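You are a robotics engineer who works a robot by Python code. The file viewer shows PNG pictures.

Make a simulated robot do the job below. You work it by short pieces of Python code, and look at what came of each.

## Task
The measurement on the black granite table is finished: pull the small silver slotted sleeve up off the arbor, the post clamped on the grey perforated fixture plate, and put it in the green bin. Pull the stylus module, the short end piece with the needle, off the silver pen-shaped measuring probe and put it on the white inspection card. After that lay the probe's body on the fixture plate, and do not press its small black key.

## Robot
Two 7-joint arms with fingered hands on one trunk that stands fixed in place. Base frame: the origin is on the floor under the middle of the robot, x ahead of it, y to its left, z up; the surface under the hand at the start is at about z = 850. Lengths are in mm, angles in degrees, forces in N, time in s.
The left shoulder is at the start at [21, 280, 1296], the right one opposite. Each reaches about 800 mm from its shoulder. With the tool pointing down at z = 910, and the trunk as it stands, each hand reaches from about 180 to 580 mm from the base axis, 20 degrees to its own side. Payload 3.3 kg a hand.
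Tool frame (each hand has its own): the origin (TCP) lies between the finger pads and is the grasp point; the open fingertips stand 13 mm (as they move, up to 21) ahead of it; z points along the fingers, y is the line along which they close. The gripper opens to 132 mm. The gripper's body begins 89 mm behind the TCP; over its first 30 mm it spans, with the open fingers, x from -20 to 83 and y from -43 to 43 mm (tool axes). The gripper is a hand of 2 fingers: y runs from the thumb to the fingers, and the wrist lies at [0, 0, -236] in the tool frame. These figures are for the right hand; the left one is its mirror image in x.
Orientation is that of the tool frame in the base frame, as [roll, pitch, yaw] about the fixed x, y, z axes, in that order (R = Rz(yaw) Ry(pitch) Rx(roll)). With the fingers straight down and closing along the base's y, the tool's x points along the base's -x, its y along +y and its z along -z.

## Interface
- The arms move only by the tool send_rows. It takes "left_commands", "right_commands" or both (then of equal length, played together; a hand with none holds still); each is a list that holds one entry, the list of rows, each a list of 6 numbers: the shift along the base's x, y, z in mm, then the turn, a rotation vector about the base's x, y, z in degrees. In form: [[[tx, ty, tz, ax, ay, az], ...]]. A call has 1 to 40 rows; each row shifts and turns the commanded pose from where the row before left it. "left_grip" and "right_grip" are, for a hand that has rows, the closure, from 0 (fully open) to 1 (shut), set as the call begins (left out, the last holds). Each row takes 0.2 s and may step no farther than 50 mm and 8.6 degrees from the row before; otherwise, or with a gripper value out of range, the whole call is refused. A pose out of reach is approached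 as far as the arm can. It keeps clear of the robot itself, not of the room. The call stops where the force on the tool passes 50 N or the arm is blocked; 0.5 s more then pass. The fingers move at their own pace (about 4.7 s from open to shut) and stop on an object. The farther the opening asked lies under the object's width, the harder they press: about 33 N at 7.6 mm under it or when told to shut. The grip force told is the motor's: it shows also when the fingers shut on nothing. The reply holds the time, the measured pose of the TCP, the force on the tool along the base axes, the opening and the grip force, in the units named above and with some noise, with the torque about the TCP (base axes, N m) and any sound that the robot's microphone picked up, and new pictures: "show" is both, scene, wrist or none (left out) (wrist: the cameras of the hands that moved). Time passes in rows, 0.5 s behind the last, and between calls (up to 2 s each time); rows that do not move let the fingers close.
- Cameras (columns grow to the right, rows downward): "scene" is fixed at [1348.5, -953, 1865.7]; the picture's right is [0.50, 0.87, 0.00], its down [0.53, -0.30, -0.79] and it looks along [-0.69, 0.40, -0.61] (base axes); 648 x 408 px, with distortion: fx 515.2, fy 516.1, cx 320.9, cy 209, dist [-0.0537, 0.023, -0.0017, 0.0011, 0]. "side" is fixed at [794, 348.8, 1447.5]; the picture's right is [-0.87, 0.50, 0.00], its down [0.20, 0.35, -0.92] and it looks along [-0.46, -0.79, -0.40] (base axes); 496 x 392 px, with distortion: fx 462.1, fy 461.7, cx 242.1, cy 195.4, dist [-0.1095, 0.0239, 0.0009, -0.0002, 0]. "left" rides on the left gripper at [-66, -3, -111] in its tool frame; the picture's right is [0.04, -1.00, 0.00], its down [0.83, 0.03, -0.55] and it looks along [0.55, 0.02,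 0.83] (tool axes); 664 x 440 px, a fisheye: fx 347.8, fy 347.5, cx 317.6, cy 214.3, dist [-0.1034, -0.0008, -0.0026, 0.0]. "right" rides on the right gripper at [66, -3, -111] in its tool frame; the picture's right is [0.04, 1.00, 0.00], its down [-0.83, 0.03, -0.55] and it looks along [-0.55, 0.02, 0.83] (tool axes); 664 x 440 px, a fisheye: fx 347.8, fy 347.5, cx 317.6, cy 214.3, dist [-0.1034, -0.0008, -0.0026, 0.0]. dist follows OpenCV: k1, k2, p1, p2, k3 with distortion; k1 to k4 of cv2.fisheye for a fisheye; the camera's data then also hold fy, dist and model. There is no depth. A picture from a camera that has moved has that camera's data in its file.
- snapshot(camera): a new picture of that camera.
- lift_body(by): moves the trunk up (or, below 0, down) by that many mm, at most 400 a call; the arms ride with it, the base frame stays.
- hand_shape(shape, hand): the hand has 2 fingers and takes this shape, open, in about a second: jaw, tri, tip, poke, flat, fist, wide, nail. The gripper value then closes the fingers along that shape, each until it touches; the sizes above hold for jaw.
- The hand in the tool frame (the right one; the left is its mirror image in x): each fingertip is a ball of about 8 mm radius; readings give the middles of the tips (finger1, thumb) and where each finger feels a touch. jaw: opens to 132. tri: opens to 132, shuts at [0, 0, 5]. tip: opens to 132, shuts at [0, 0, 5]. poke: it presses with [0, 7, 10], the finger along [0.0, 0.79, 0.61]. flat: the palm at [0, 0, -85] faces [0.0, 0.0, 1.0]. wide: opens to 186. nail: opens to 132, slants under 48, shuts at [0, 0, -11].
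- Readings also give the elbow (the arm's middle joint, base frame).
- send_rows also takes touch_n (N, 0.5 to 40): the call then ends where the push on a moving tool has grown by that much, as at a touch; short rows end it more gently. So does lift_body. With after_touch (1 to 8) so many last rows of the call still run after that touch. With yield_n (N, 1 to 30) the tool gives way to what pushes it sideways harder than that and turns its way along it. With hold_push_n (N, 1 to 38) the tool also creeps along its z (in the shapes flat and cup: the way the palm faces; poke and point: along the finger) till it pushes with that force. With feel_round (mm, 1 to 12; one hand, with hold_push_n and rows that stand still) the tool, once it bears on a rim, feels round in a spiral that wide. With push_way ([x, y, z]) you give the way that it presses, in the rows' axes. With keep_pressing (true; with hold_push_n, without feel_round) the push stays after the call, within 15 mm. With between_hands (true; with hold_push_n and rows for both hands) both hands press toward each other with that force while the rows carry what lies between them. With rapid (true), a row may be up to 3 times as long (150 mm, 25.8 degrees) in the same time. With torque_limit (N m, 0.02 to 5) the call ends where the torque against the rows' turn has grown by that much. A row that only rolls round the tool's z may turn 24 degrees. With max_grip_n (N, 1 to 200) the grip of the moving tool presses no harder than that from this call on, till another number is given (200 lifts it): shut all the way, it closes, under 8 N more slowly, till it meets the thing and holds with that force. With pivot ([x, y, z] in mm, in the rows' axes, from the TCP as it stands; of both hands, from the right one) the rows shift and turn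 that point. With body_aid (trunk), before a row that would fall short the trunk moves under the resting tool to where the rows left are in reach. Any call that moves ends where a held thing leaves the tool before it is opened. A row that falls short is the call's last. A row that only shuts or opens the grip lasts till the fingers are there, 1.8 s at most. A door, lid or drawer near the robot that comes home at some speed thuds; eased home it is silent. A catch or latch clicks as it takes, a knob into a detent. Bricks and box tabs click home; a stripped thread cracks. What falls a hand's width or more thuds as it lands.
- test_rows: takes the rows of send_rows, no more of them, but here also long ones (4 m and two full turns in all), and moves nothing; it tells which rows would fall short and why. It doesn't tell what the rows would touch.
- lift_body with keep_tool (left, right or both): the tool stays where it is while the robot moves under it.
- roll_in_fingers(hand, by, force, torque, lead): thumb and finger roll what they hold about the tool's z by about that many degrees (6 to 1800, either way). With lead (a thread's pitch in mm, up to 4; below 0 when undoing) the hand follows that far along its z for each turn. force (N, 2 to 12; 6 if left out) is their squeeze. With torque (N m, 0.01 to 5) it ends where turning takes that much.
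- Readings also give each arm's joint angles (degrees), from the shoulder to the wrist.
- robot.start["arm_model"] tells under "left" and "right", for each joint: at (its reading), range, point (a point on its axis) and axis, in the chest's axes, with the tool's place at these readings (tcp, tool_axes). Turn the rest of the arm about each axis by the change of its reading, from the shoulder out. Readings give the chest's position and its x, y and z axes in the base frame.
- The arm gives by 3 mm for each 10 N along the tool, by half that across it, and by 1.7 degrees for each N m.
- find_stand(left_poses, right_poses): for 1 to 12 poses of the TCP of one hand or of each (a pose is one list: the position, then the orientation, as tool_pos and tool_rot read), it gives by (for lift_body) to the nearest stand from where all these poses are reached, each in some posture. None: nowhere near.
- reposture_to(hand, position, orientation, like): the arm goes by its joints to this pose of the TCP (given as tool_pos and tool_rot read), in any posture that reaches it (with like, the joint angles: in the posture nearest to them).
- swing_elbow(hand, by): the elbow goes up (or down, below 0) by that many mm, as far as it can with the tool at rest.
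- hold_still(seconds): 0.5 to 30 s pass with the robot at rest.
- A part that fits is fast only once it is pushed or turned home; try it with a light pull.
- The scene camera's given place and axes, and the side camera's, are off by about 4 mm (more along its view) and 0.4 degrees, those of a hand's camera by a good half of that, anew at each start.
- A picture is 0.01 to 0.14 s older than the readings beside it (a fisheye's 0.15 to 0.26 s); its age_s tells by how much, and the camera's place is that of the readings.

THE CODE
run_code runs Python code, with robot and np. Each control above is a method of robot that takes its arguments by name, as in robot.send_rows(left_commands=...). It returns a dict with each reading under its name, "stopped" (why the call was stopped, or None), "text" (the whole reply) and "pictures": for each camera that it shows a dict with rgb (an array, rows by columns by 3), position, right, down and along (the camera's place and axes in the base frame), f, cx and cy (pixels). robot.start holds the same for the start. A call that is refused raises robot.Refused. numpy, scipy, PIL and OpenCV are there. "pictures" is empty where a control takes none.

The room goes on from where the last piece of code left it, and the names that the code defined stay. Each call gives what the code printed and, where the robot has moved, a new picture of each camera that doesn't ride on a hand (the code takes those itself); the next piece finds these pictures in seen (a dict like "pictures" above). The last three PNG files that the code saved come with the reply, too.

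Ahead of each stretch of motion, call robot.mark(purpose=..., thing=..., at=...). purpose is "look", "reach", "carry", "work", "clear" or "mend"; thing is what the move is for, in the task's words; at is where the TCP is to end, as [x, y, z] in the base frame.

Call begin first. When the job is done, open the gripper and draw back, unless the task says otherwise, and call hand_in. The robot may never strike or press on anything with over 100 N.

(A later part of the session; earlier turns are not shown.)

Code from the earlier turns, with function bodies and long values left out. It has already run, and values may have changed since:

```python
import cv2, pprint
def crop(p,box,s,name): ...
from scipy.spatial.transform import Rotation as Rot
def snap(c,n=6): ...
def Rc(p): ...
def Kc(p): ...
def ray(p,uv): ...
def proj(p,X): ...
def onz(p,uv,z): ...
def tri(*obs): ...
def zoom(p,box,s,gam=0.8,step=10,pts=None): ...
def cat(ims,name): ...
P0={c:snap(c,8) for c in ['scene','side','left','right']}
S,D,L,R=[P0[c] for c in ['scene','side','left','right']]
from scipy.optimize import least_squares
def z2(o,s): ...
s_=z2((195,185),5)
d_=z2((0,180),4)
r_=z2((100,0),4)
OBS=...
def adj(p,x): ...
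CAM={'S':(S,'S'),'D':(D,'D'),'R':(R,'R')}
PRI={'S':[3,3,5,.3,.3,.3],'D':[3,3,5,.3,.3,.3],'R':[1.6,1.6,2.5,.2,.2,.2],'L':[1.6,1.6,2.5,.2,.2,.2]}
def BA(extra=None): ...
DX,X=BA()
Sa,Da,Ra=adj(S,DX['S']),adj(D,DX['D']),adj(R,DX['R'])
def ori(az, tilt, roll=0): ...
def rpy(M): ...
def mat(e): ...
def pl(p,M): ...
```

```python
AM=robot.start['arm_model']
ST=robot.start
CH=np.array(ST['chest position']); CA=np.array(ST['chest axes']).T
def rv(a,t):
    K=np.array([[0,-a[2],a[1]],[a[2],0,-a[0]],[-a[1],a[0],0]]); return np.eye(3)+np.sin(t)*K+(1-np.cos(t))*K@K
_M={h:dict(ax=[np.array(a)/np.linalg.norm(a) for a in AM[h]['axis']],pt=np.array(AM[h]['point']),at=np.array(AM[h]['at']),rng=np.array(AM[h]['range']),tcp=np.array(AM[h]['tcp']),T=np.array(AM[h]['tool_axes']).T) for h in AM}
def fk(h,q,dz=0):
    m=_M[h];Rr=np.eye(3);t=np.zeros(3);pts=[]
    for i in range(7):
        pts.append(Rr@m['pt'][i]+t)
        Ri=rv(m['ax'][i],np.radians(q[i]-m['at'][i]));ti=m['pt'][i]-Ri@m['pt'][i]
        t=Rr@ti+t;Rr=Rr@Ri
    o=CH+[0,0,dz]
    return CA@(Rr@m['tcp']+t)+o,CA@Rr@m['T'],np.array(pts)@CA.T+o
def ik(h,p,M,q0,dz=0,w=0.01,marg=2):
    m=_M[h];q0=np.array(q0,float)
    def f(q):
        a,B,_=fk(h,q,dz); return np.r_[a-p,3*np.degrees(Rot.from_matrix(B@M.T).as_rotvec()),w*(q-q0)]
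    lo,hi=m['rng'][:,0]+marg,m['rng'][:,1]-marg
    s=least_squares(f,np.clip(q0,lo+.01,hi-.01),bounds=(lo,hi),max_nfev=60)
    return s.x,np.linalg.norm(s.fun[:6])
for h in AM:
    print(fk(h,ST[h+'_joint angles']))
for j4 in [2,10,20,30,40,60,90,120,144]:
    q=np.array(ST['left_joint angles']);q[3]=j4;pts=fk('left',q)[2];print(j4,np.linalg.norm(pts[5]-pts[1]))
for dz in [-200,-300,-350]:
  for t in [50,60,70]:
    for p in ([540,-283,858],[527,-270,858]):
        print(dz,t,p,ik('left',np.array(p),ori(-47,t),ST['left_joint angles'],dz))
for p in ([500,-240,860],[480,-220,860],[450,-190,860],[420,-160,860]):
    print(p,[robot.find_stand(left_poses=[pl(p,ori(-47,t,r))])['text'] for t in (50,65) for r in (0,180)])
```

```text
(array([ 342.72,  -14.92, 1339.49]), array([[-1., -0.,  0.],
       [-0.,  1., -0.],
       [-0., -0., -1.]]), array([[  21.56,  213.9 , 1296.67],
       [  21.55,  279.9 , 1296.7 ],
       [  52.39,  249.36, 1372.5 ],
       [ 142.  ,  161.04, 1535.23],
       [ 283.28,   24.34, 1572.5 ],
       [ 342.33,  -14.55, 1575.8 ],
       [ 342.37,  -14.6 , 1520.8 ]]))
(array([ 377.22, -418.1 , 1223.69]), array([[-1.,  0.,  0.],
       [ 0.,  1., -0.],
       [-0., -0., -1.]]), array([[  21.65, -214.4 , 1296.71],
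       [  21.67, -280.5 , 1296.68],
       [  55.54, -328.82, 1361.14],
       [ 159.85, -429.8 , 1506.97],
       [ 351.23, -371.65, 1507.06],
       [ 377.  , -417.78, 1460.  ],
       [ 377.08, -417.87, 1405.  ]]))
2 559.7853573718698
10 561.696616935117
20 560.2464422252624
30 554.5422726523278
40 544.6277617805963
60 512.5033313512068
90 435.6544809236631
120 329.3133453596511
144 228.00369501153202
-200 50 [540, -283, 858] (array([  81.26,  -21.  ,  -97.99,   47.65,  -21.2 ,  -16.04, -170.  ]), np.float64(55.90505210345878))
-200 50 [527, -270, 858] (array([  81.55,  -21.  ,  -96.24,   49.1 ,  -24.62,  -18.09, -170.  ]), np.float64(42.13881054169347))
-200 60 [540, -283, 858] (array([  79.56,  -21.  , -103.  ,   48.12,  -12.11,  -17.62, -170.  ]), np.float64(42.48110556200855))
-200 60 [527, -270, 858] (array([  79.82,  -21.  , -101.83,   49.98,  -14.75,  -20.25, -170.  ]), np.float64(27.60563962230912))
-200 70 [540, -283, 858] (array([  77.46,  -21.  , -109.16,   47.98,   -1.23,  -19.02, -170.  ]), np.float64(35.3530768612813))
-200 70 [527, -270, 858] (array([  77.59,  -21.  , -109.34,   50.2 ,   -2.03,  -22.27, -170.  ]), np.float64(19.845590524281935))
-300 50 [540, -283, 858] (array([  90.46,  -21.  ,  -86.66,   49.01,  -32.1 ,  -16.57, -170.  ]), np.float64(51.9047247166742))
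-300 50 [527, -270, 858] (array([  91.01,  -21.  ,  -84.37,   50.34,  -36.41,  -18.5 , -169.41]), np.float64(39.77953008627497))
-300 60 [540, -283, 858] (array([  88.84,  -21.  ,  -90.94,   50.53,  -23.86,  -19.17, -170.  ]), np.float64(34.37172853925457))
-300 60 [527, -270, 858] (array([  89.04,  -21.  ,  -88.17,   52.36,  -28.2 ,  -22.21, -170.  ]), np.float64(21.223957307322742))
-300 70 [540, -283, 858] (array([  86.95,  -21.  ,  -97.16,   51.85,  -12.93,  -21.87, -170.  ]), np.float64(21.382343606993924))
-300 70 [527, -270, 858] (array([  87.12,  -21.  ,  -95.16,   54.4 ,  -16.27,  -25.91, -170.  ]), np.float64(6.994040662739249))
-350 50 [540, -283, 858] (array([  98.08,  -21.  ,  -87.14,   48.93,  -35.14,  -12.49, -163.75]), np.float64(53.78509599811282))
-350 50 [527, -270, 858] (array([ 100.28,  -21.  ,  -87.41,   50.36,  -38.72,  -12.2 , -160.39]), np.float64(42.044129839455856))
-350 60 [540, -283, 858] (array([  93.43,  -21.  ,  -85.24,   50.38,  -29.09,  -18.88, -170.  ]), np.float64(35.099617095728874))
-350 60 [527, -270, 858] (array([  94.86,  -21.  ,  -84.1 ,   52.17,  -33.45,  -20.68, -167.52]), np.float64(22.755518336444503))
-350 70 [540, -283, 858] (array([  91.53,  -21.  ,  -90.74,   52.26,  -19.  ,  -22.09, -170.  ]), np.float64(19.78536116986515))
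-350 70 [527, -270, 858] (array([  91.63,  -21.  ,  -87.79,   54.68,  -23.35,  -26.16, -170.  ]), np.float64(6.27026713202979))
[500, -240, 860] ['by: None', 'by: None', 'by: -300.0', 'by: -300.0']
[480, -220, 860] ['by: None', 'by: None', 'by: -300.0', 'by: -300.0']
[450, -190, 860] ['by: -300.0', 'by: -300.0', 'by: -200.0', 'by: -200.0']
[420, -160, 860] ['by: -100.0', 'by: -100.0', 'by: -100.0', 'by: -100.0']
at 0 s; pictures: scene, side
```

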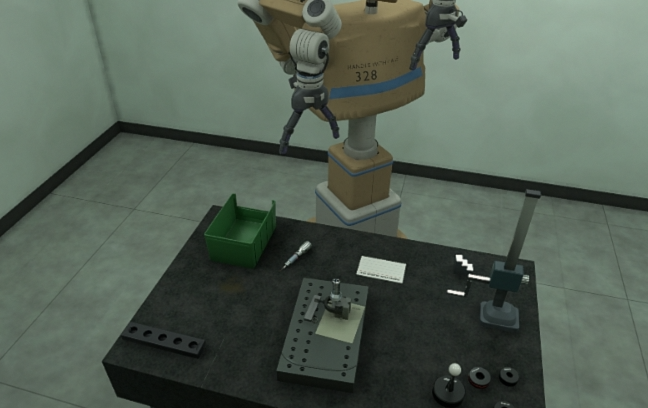

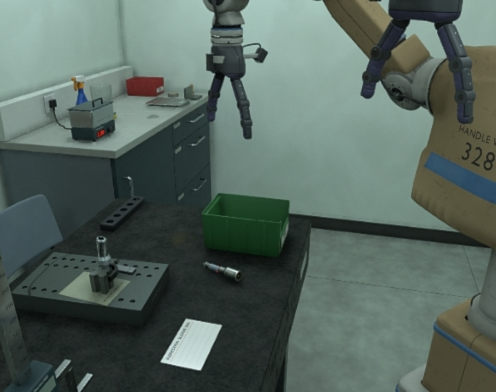

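```python
import warnings; warnings.filterwarnings('ignore')
from scipy.spatial.transform import Slerp
from scipy.interpolate import PchipInterpolator, CubicSpline
rp=[pl([638.5,-495,982],ori(-19,45)),pl([638.5,-495,1040],ori(-19,45)),pl([250,-573,870],ori(-46,0)),pl([392,-484,860],ori(-67,0)),pl([540,-283,860],ori(-30,0)),pl([575,-462,905],ori(-25,30)),pl([380,-200,1000],ori(-67,0))]
print(robot.find_stand(right_poses=rp)['text'])
for p in rp: print(p[:3],robot.find_stand(right_poses=[p])['text'])
for roll in (0,90,180,-90):
    print(roll,robot.find_stand(left_poses=[pl([360,-150,1000],ori(-67,85,roll))])['text'])
st=dict(robot.start)
def upd(r):
    for k,v in r.items():
        if k not in('pictures',): st[k]=v
    return r
def pose(h): return np.array(st[h+'_tool_pos'],float),mat(st[h+'_tool_rot'])
def path(h,wps,v=30,w=6.5,n=None,start=None):
    """smooth rows through way poses [(p,M),...]; v,w: peak step per row"""
    p0,M0=start or pose(h)
    ps=np.array([p0]+[np.array(p,float) for p,_ in wps]); Ms=[M0]
    for _,M in wps: Ms.append(Ms[-1] if M is None else M)
    Rs=Rot.from_matrix(np.array(Ms))
    seg=[max(np.linalg.norm(ps[i+1]-ps[i])/v,np.degrees((Rs[i+1]*Rs[i].inv()).magnitude())/w,1e-3) for i in range(len(wps))]
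    s=np.r_[0,np.cumsum(seg)]
    N=n or max(2,int(np.ceil(s[-1]+1.5)))
    k=np.arange(N)+.5; ramp=min(2.0,N/2); vel=np.minimum(1,np.minimum(k,N-k)/ramp)
    u=np.clip(np.r_[0,np.cumsum(vel)]/vel.sum()*s[-1],0,s[-1])
    Pp=PchipInterpolator(s,ps)(u); Rr=Slerp(s,Rs)(u)
    return [[float(x) for x in np.r_[Pp[i+1]-Pp[i],np.degrees((Rr[i+1]*Rr[i].inv()).as_rotvec())]] for i in range(N)]
Z=[0.]*6
def send(**k):
    for h in('left','right'):
        if h in k: k[h+'_commands']=[k.pop(h)]
    r=upd(robot.send_rows(**k)); return r
def rep(r,h='right'):
    print('\n'.join(l for l in r['text'].split('\n') if not (l.startswith('chest') or l.startswith('trunk') or (h!='both' and l.startswith('left' if h=='right' else 'right')))))
def G(gap): return float(1-gap/132)
Ms=ori(-19,45)
pre=np.array([638.5,-495,984])-70*Ms[:,2]
rows=path('right',[(pre+[0,0,100],Ms)]);print(np.array(rows))
print(robot.test_rows(right_commands=[rows+[list(70*Ms[:,2])+[0,0,0],[0,0,60,0,0,0]]])['text'])
```

```text
by: -200.0
[638.5, -495.0, 982.0] by: -200.0
[638.5, -495.0, 1040.0] by: -100.0
[250.0, -573.0, 870.0] by: 0.0
[392.0, -484.0, 860.0] by: -100.0
[540.0, -283.0, 860.0] by: -200.0
[575.0, -462.0, 905.0] by: -200.0
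[380.0, -200.0, 1000.0] by: 0.0
0 by: 0.0
90 by: 0.0
180 by: 0.0
-90 by: 0.0
[[  6.57  -1.81  -2.74  -0.23  -1.39  -0.56]
 [ 19.7   -5.43  -8.23  -0.7   -4.18  -1.68]
 [ 26.26  -7.24 -10.98  -0.94  -5.57  -2.24]
 [ 26.26  -7.24 -10.98  -0.94  -5.57  -2.24]
 [ 26.26  -7.24 -10.98  -0.94  -5.57  -2.24]
 [ 26.26  -7.24 -10.98  -0.94  -5.57  -2.24]
 [ 26.26  -7.24 -10.98  -0.94  -5.57  -2.24]
 [ 26.26  -7.24 -10.98  -0.94  -5.57  -2.24]
 [ 19.7   -5.43  -8.23  -0.7   -4.18  -1.68]
 [  6.57  -1.81  -2.74  -0.23  -1.39  -0.56]]
every row is in reach
right fingertips at the last pose, as now bent (base frame): [[664.0, -424.0, 1141.0], [616.0, -564.0, 1141.0]]
at 0 s; pictures: scene, side
```

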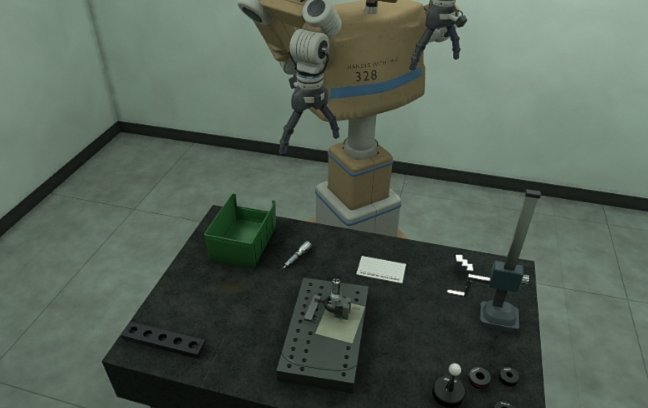

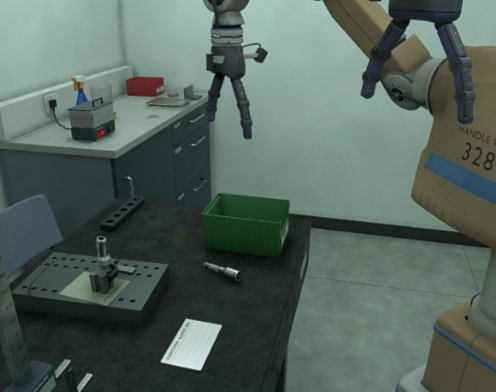

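```python
robot.mark(purpose='reach',thing='silver slotted sleeve',at=[638.5,-495,984])
r=upd(robot.lift_body(by=-170)); print(r['text'])
R1=snap('right',8)
zoom(R1,(0,0,664,440),2,step=50).save('a.png')
u,v=proj(R1,[388,-476,860]).astype(int)
zoom(R1,(u-80,max(0,v-45),u+80,v+45),8).save('b.png')
u,v=proj(R1,[638,-495,960]).astype(int)
zoom(R1,(u-50,v-60,u+50,v+60),8).save('c.png')
```

```text
t: 2.6
left_tool_pos: [345.6, -16.2, 1167.1]
left_tool_rot: [179.9, -0.1, -180.0]
left_contact_force: [0.6, -0.5, 0.1]
left_moment: [0.0, 0.02, 0.01]
left_finger_gap: 132.0
left_grasp_force: 0.1
left_shape: jaw
left_fingertips: [[-0.2, 74.2, 4.8], [0.6, -75.9, 5.4]]
left_joint angles: [161.4, -18.3, -141.1, 60.2, 6.4, 91.8, -41.2]
left_elbow: [149.9, 174.2, 1367.8]
right_tool_pos: [380.2, -420.5, 1050.9]
right_tool_rot: [179.9, -0.1, 179.9]
right_contact_force: [0.2, -0.7, 0.3]
right_moment: [0.01, 0.02, 0.01]
right_finger_gap: 131.9
right_grasp_force: 0.1
right_shape: jaw
right_fingertips: [[0.8, 73.8, 4.2], [0.1, -74.2, 5.1]]
right_joint angles: [-21.8, 146.5, 26.8, 89.6, -77.4, 49.3, 31.7]
right_elbow: [157.6, -431.3, 1341.7]
trunk travel left (down, up): [-407.0, 354.0]
chest position: [13.3, -2.4, 1125.7]
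chest axes: [[0.9987, 0.0001, -0.0518], [0.0, 1.0, 0.0019], [0.0518, -0.0019, 0.9987]]
at 3 s; pictures: scene, side, a.png, b.png, c.png
```

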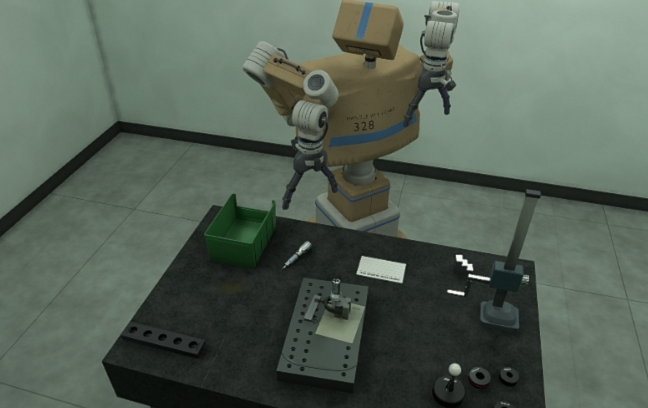

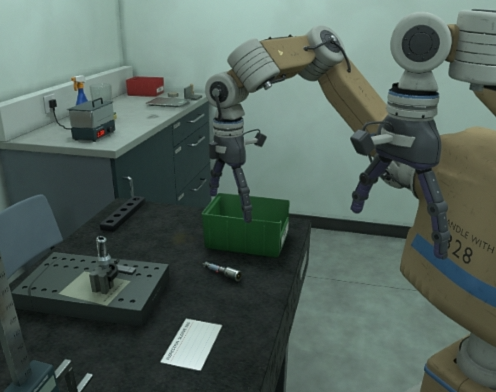

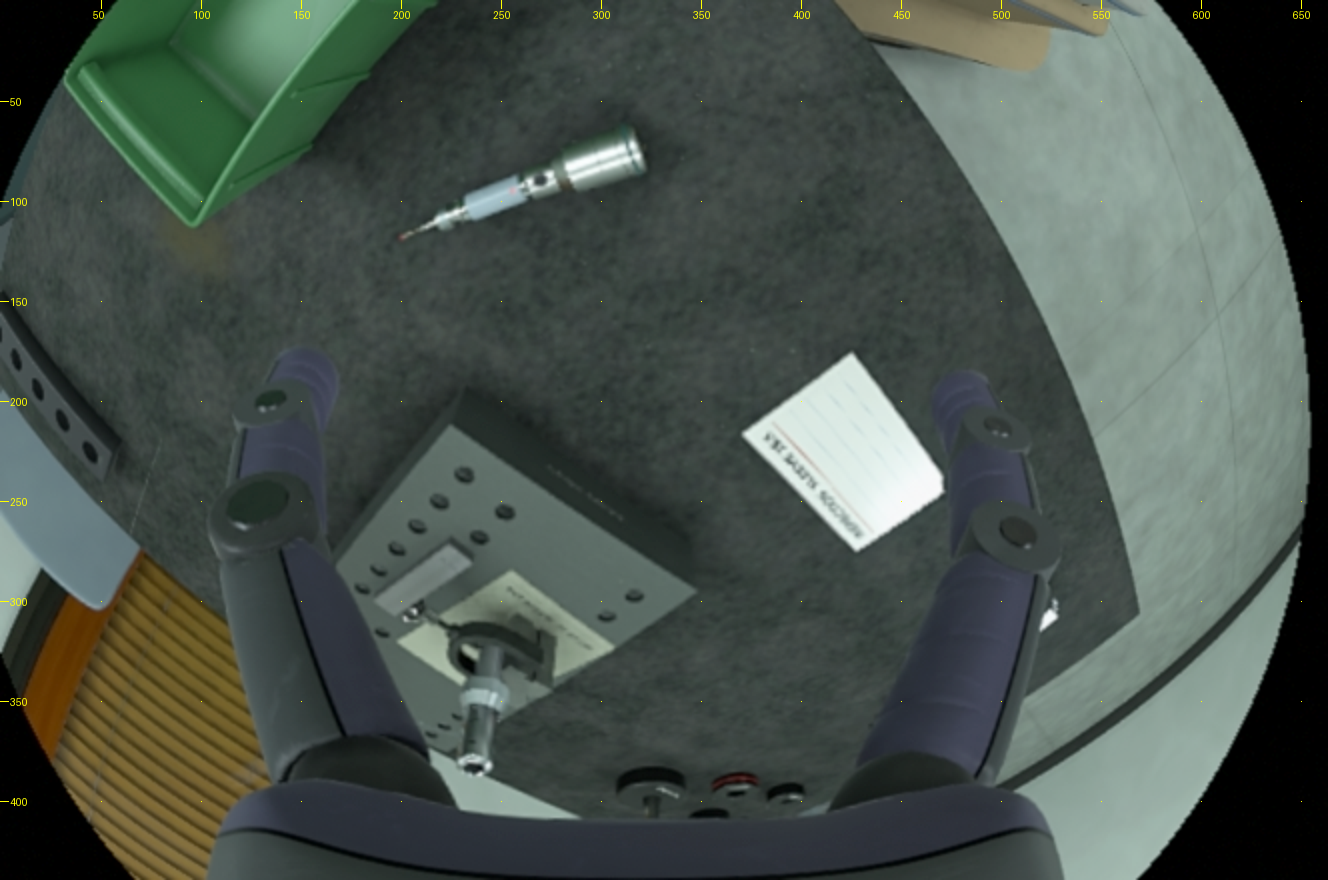

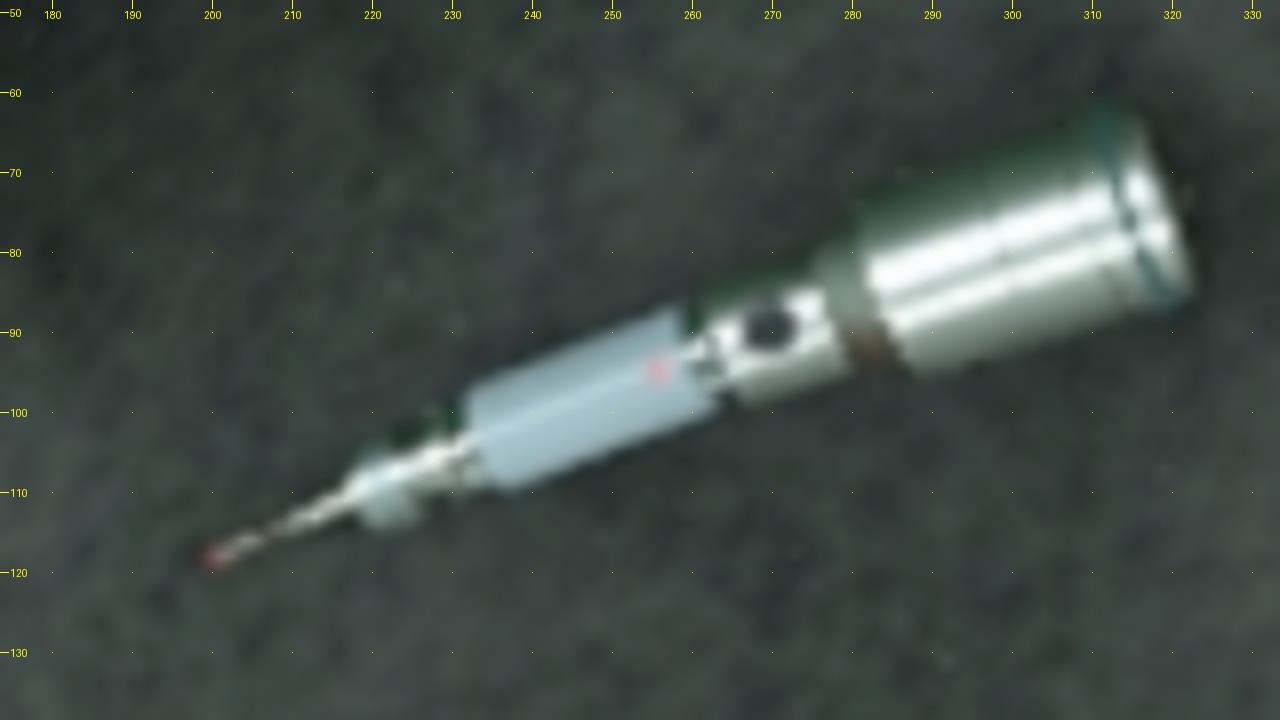

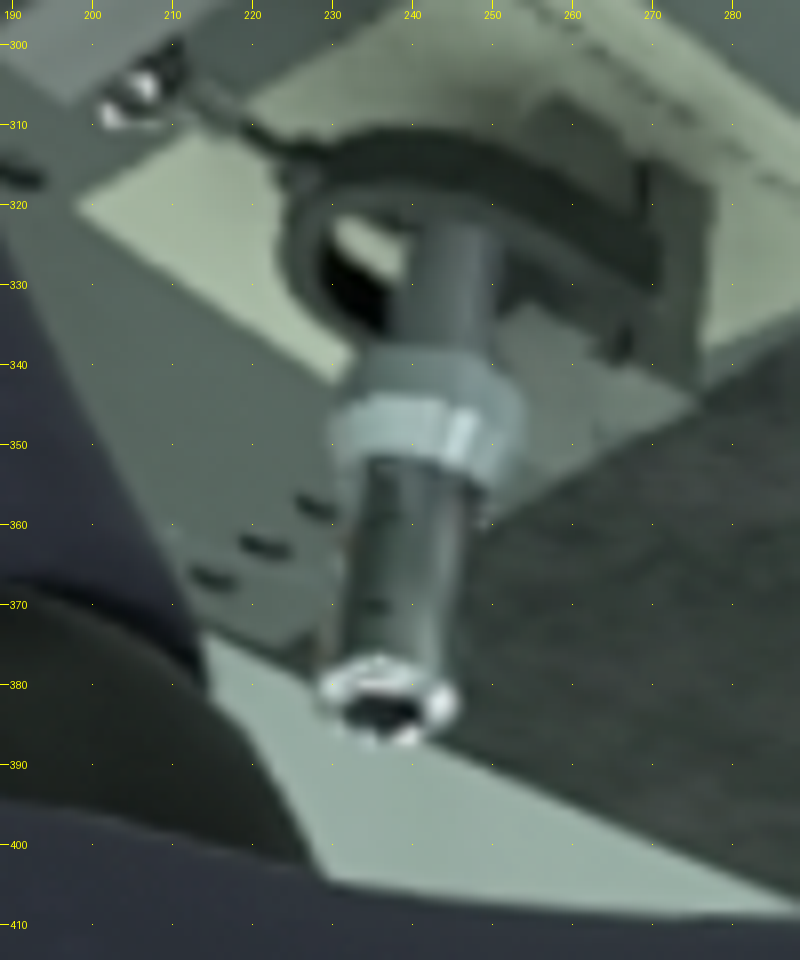

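```python
def chest():
    global CH,CA
    CH=np.array(st['chest position']); CA=np.array(st['chest axes']).T
chest()
CAM['R1']=(R1,'R'); z_=z2((0,0),2)
for n,uv in dict(cA=z_(852,352),cC=z_(857,552),cD=z_(741,433),p1=z_(451,424),p2=z_(697,591),h1=z_(464,474),h2=z_(505,512),h3=z_(634,596),h4=z_(607,616),n2=z_(614,649),n4=z_(513,570),sl=(236.7,382.3),ruby=(200,118)).items(): OBS[n]['R1']=uv
DX,X=BA();pprint.pprint(DX);print(X['sl'],X['cA'],X['p1'],X['ruby'])
Ms=ori(-19,50)
pre=np.array([*X['sl'][:2],986])-55*Ms[:,2]
rows=path('right',[(pre,Ms)])
print(robot.test_rows(right_commands=[rows+[list(55*Ms[:,2])+[0,0,0],[0,0,60,0,0,0]]])['text'])
r=send(right=rows,right_grip=G(50));rep(r)
R2=snap('right',8)
zoom(R2,(0,0,664,440),2,step=50).save('a.png')
u,v=proj(R2,[638,-495,975]).astype(int)
zoom(adj(R2,DX['R']),(u-70,v-70,u+70,v+70),7,pts=[X['sl']-[0,0,k] for k in range(0,60,10)]).save('b.png')
D2=snap('side',6);u,v=proj(D2,pre).astype(int)
zoom(D2,(u-50,v-70,u+110,v+70),6).save('c.png')
```

```text
cost 20.017532754038726 200
{'D': array([-0.27,  1.56, -2.47,  0.05, -0.16,  0.1 ]),
 'L': array([-0., -0.,  0.,  0.,  0.,  0.]),
 'R': array([-0.58,  0.03, -3.51,  0.17, -0.12,  0.12]),
 'S': array([ 1.27,  1.36,  3.16, -0.42,  0.15, -0.31])}
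[ 638.48 -496.27  997.97] [ 467.03 -302.68  848.43] [ 495.31 -507.5   887.89] [ 409.48 -534.35  852.58]
every row is in reach
right fingertips at the last pose, as now bent (base frame): [[666.0, -426.0, 1043.0], [617.0, -566.0, 1044.0]]
t: 5.9
right_tool_pos: [597.7, -480.8, 1022.3]
right_tool_rot: [-179.7, 50.0, 161.0]
right_contact_force: [0.9, 0.1, -0.3]
right_moment: [-0.03, -0.02, -0.04]
right_finger_gap: 49.7
right_grasp_force: 0.1
right_shape: jaw
right_fingertips: [[-0.4, 33.0, 4.8], [0.3, -32.4, 4.1]]
right_joint angles: [-38.6, 135.9, 32.5, 92.0, -43.6, -11.7, 60.7]
right_elbow: [192.3, -469.7, 1275.4]
right joints allow a turn about the tool's z of: [120.0, -240.0]
at 6 s; pictures: scene, side, a.png, b.png, c.png
```

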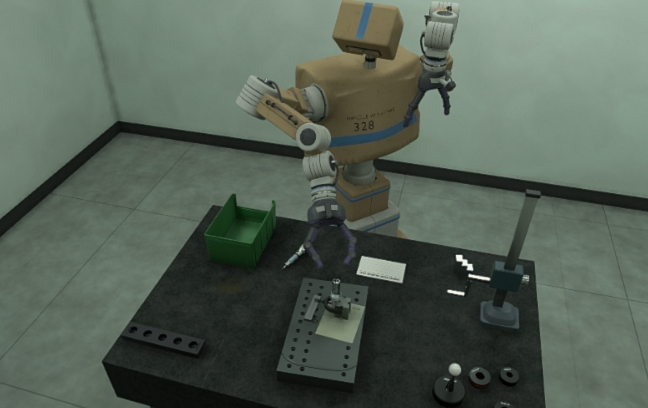

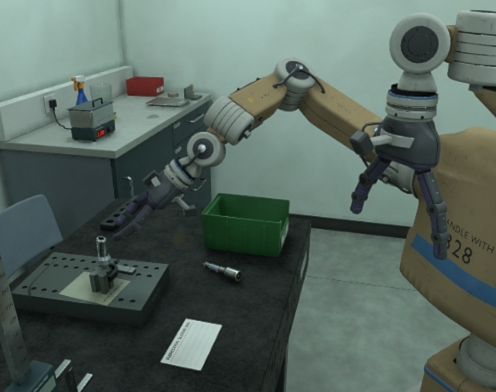

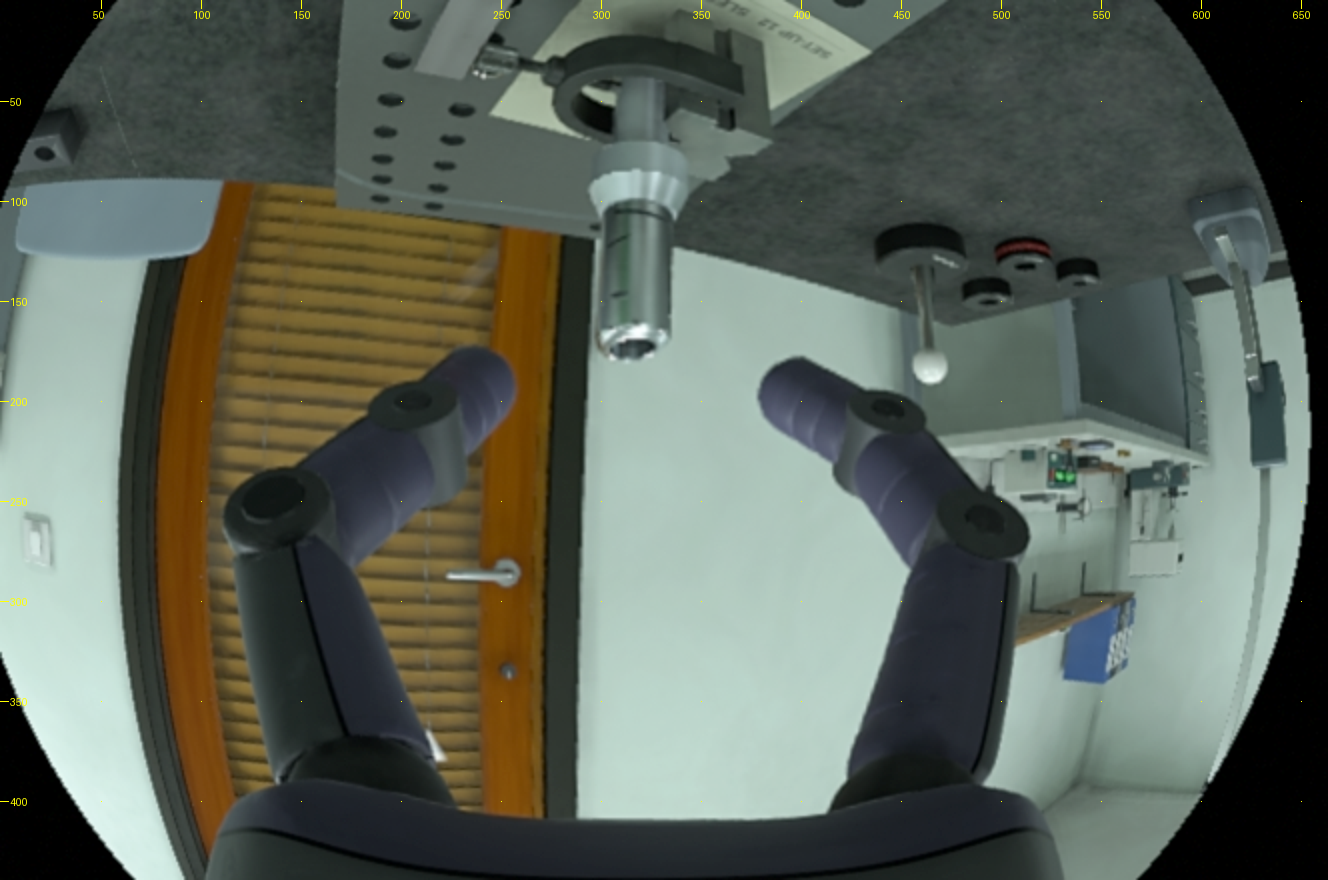

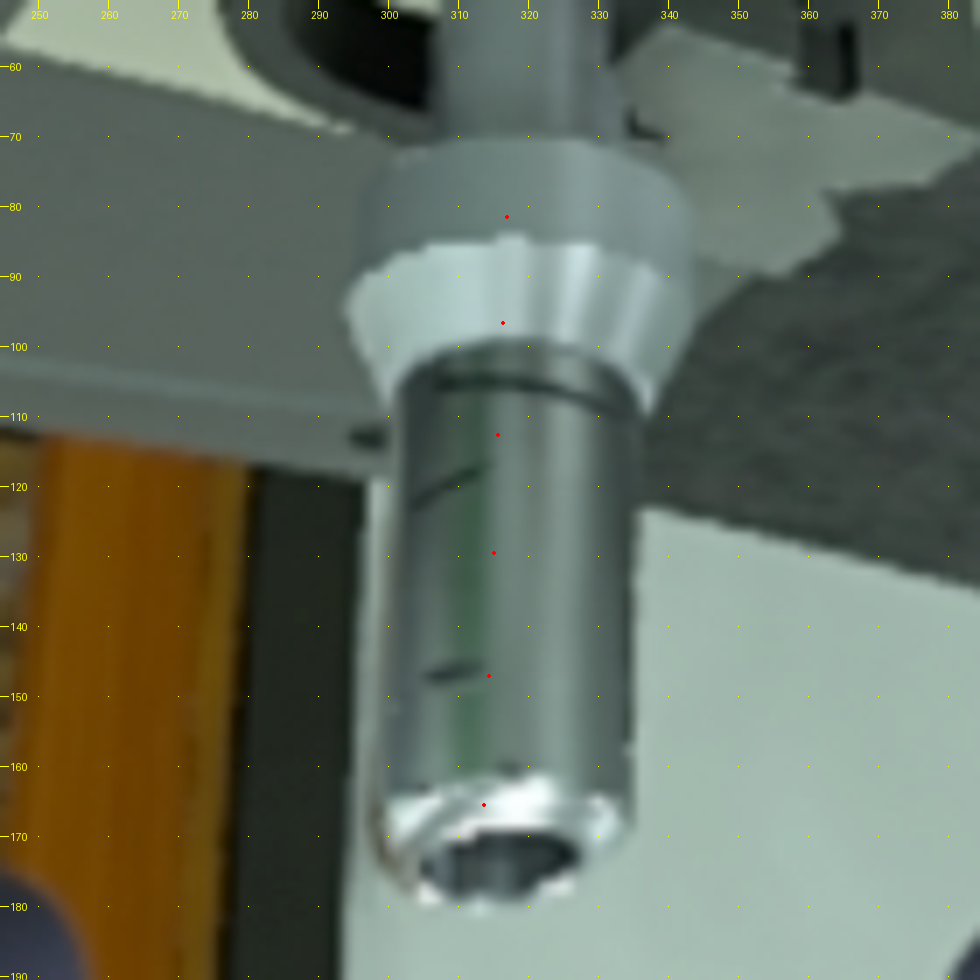

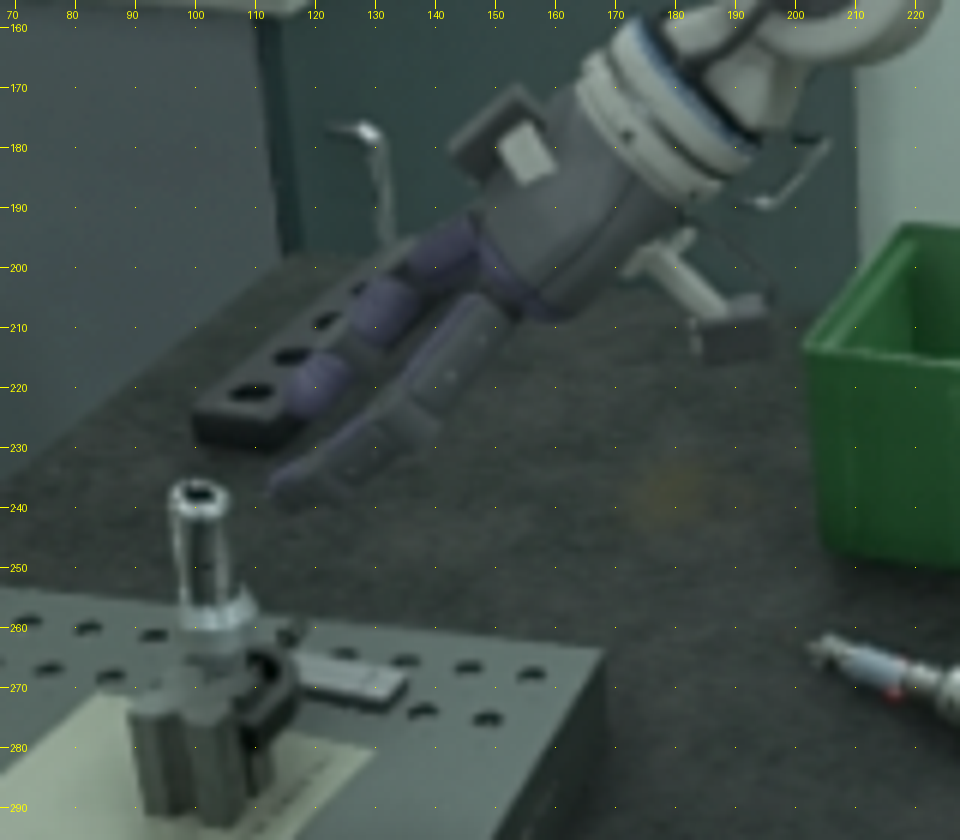

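```python
def t2b(h,v): p,M=pose(h); return p+np.array(v)@M.T
tips=t2b('right',st['right_fingertips'])
print(proj(R2,tips),proj(adj(R2,DX['R']),tips))
p,M=pose('right');print((R2['position']-p)@M, M.T@Rc(R2))
cat([zoom(R2,(205,160,275,230),8,gam=.6),zoom(R2,(365,160,435,230),8,gam=.6)],'a.png')
cat([zoom(R1,(120,160,190,230),8,gam=.6),zoom(R1,(450,165,520,235),8,gam=.6)],'b.png')
zoom(adj(R2,DX['R']),(150,0,480,130),4,step=20,pts=[X[n] for n in ['p4','h5','h6','n1','n2','h4','p3']]).save('c.png')
```

```text
[[398.6  195.3 ]
 [230.05 188.79]] [[398.65 196.55]
 [234.26 190.51]]
[  65.25   -1.59 -109.49] [[ 0.04 -0.83 -0.55]
 [ 1.    0.03  0.02]
 [-0.   -0.55  0.83]]
at 6 s; pictures: a.png, b.png, c.png
```

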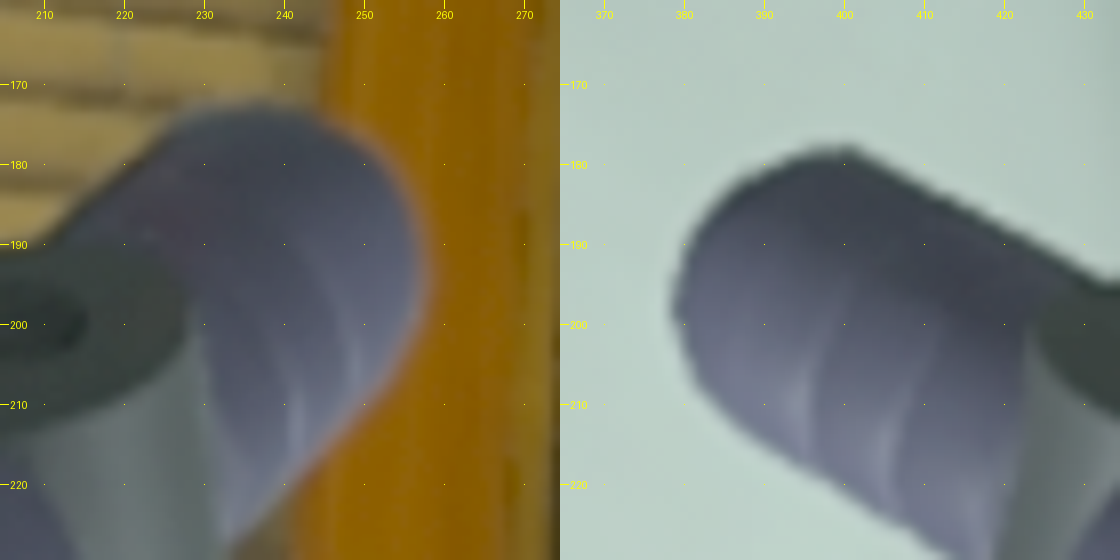

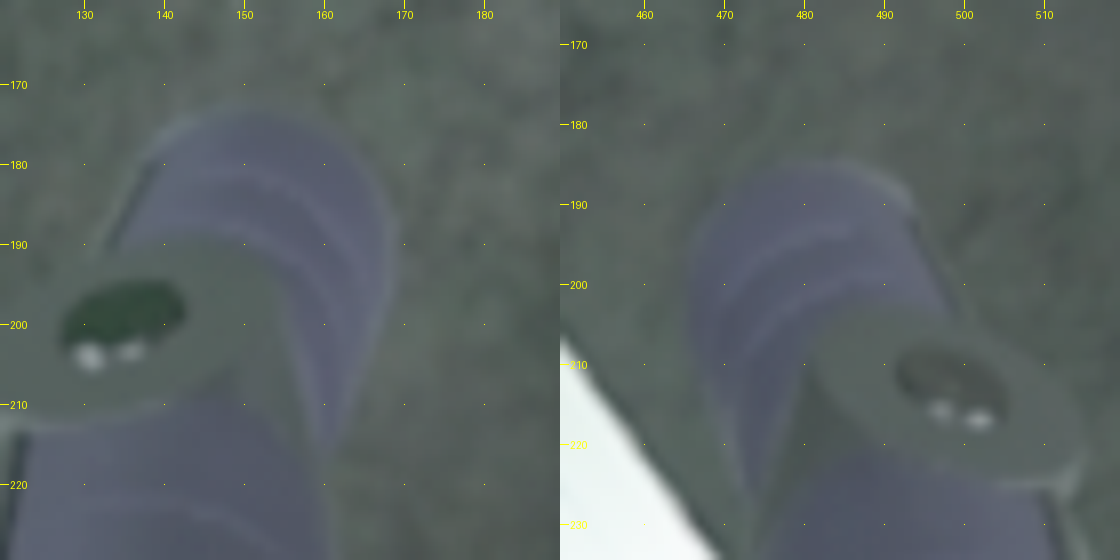

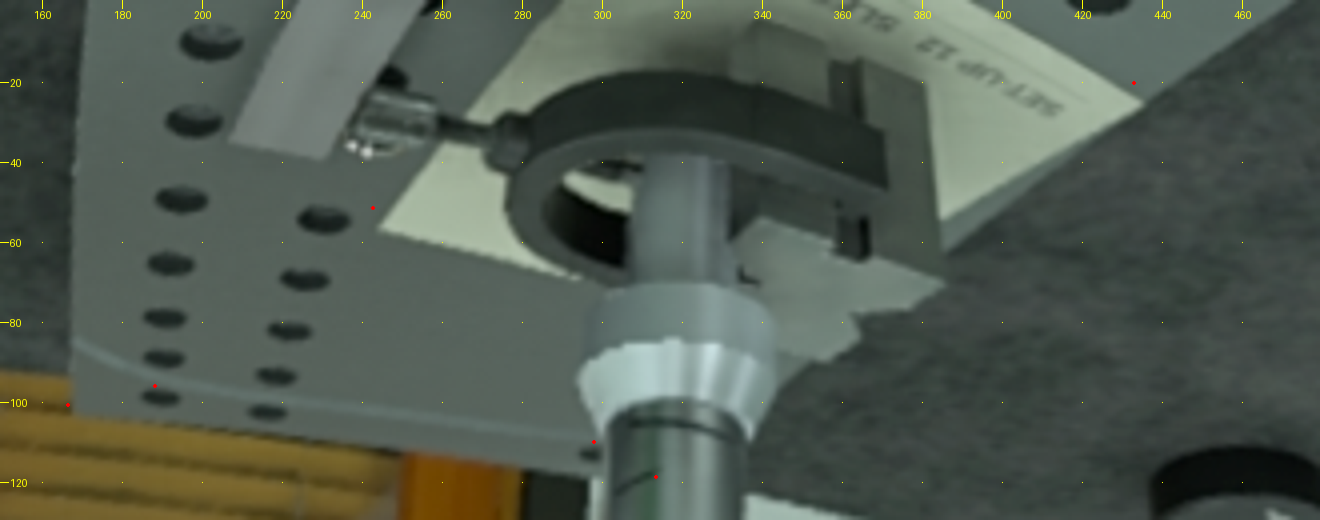

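```python
CAM['R2']=(R2,'R'); q_=z2((150,0),4)
for n,uv in dict(p4=q_(72,414),h5=q_(161,397),h6=q_(594,454),n1=q_(378,228),n2=q_(1145,103),sl=(315.8,173.5)).items(): OBS[n]['R2']=uv
KN=[]
KN.append((R2,'R',t2b('right',[[0,32.8,4.7],[0,-32.9,4.7]]),np.array([[399,198.3],[237.5,192.5]])))
KN.append((R1,'R',np.array([380.2,-420.5,1050.9])+np.array([[0,74,4.7],[0,-74.5,5]])@mat([179.9,-.1,179.9]).T,np.array([[483,202],[150.5,191.5]])))
KN.append((R,'R',np.array([381.6,-421,1221.3])+np.array([[0,74,4.7],[0,-74.5,5]])@mat([180,0,179.9]).T,np.array([[483,202],[150.5,191.5]])))
def ex(X,dx): return np.concatenate([(proj(adj(p,dx[k]),P)-uv).ravel()/1.2 for p,k,P,uv in KN])
DX,X=BA(ex);pprint.pprint(DX);print(X['sl'],X['cA'],X['p1'],X['ruby']);print(ex(X,DX))
for n in OBS:
    print(n,{c:np.round(proj(adj(CAM[c][0],DX[CAM[c][1]]),X[n])-uv,1).tolist() for c,uv in OBS[n].items()})
R2a=adj(R2,DX['R'])
th=np.linspace(0,2*np.pi,24)
zoom(R2a,(250,55,390,195),7,pts=[X['sl']+[9*np.cos(t),9*np.sin(t),-k] for k in (2,20,40) for t in th]).save('b.png')
```

```text
cost 30.69234989534203 224
{'D': array([ 2.06, -0.33, -2.62,  0.13, -0.23,  0.01]),
 'L': array([-0., -0., -0.,  0., -0.,  0.]),
 'R': array([-1.78, -1.01, -6.75,  0.03,  0.05, -0.02]),
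 'S': array([ 2.94,  0.45,  3.64, -0.32,  0.04, -0.39])}
[ 637.01 -495.74 1001.19] [ 464.96 -302.92  851.4 ] [ 493.73 -507.5   890.95] [ 408.07 -534.45  855.84]
[-0.44 -0.1  -0.28 -0.04  0.33 -0.58  1.92 -2.67 -0.47  2.31  0.27  0.36]
cA {'S': [-0.0, 0.2], 'D': [-0.1, -0.1], 'R': [0.0, -0.1], 'R1': [0.3, 0.1]}
cB {'S': [-0.3, 0.2], 'D': [0.2, -0.1], 'R': [0.1, 0.3]}
cC {'S': [-0.1, -0.3], 'D': [-0.2, 0.1], 'R': [0.1, -0.1], 'R1': [-0.1, 0.3]}
cD {'S': [-0.0, 0.2], 'D': [-0.0, 0.1], 'R': [-0.1, -0.2], 'R1': [0.3, 0.7]}
p1 {'S': [-0.0, -0.4], 'D': [0.0, -0.3], 'R': [0.0, 0.1], 'R1': [0.0, 0.3]}
p2 {'S': [0.0, -0.4], 'D': [-0.3, -0.2], 'R': [-0.1, -0.1], 'R1': [0.9, 0.2]}
p3 {'S': [0.0, -0.1], 'R': [-0.1, 0.1]}
p4 {'S': [-0.0, 0.0], 'D': [-0.3, -0.3], 'R': [0.4, -0.4], 'R2': [-0.2, 0.2]}
h1 {'S': [-0.1, 0.0], 'D': [0.2, 0.2], 'R': [-0.1, -0.0], 'R1': [0.3, 0.8]}
h2 {'S': [0.0, 0.0], 'D': [0.2, 0.0], 'R': [-0.1, 0.0], 'R1': [0.3, 0.7]}
h3 {'S': [0.0, 0.1], 'D': [0.2, 0.1], 'R': [-0.2, 0.0], 'R1': [0.5, 0.3]}
h4 {'S': [-0.0, 0.2], 'D': [0.2, -0.1], 'R': [0.0, 0.1], 'R1': [-0.0, 0.4]}
h5 {'S': [0.1, 0.1], 'D': [-0.0, 0.1], 'R': [0.0, -0.1], 'R2': [-0.6, -0.0]}
h6 {'S': [0.1, 0.1], 'D': [-0.1, -0.2], 'R': [-0.1, -0.3], 'R2': [0.6, -0.2]}
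n1 {'S': [0.1, -0.0], 'D': [-0.3, -0.0], 'R': [-0.0, -0.1], 'R2': [-0.2, -1.0]}
n2 {'S': [0.1, 0.5], 'D': [0.0, -0.0], 'R': [0.2, -0.0], 'R1': [1.4, -0.6], 'R2': [-1.0, -0.1]}
n3 {'S': [-0.2, -0.0], 'D': [-0.0, 0.3]}
n4 {'D': [0.1, 0.0], 'R': [-0.0, 0.1], 'R1': [-0.1, -0.0]}
b1 {'S': [-1.5, -0.4], 'D': [0.2, 0.4], 'R': [0.1, 0.2]}
b2 {'S': [0.3, 0.3], 'D': [-0.4, -0.2], 'R': [-0.1, -0.3]}
b3 {'S': [-0.0, -0.1], 'D': [-0.0, 0.1]}
b4 {'S': [0.1, 0.2], 'D': [0.1, -0.1]}
sl {'S': [0.2, -0.2], 'D': [0.2, 0.2], 'R': [-0.1, 0.3], 'R1': [0.4, 1.2], 'R2': [-0.7, -0.7]}
ruby {'S': [0.2, -0.0], 'R': [-0.3, -0.1], 'R1': [1.1, 0.1]}
at 6 s; pictures: b.png
```

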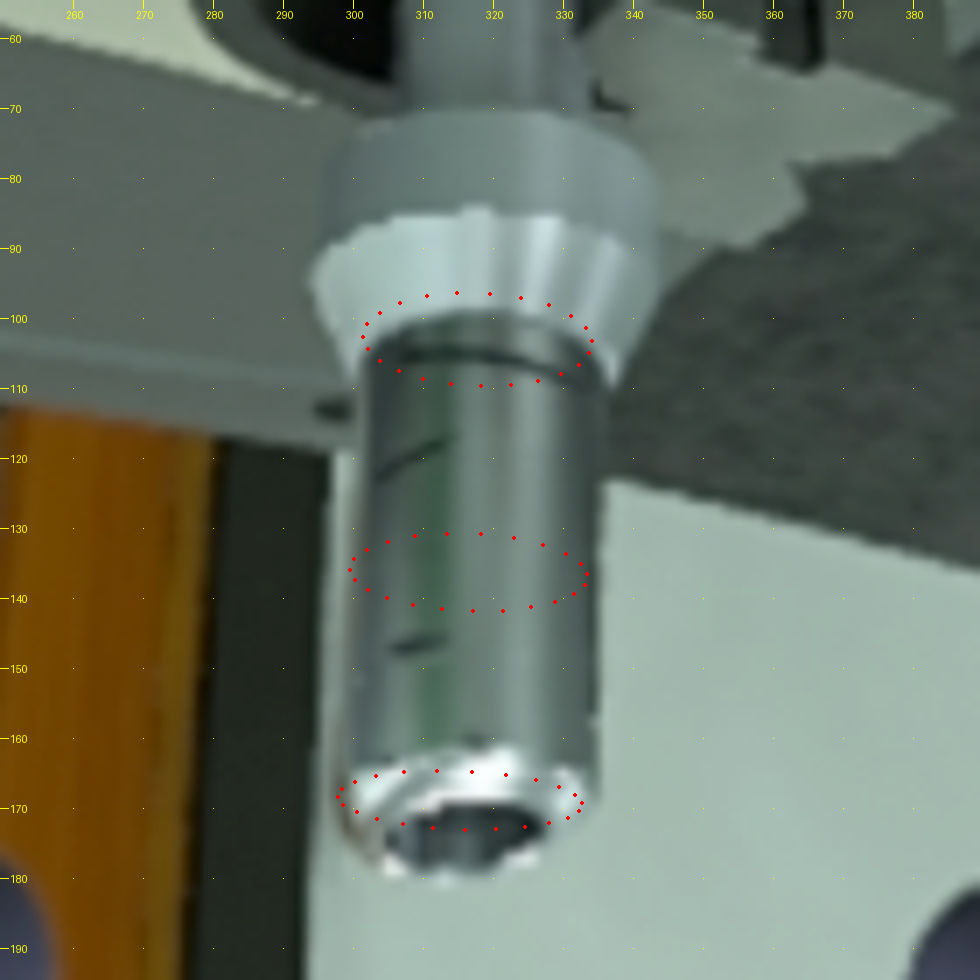

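```python
cs=np.array([637.8,-495.6,984.])
tg=cs-4.8*Ms[:,2]
robot.mark(purpose='reach',thing='silver slotted sleeve',at=tg.tolist())
r=send(right=path('right',[(tg,Ms)],v=15),right_grip=G(36));rep(r);print(tg)
err=np.linalg.norm(pose('right')[0]-tg)
if err<2 and not r['stopped']:
    r=send(right=[Z],right_grip=1,max_grip_n=30);rep(r)
R3=snap('right',4)
zoom(R3,(150,40,490,300),3,step=20).save('a.png')
D3=snap('side',6)
zoom(D3,(60,190,180,300),7).save('c.png')
```

```text
t: 7.4
right_tool_pos: [637.1, -494.6, 985.9]
right_tool_rot: [-179.6, 49.8, 161.5]
right_contact_force: [0.6, -0.2, -0.3]
right_moment: [0.0, 0.01, -0.01]
right_finger_gap: 36.3
right_grasp_force: 0.1
right_shape: jaw
right_fingertips: [[-0.5, 26.2, 5.2], [-0.4, -25.9, 4.5]]
right_joint angles: [-48.7, 139.0, 32.5, 79.9, -35.8, -8.7, 56.9]
right_elbow: [221.7, -457.3, 1250.6]
right joints allow a turn about the tool's z of: [130.0, -230.0]
[ 634.32 -494.4   987.09]
at 7 s; pictures: scene, side, a.png, c.png
```

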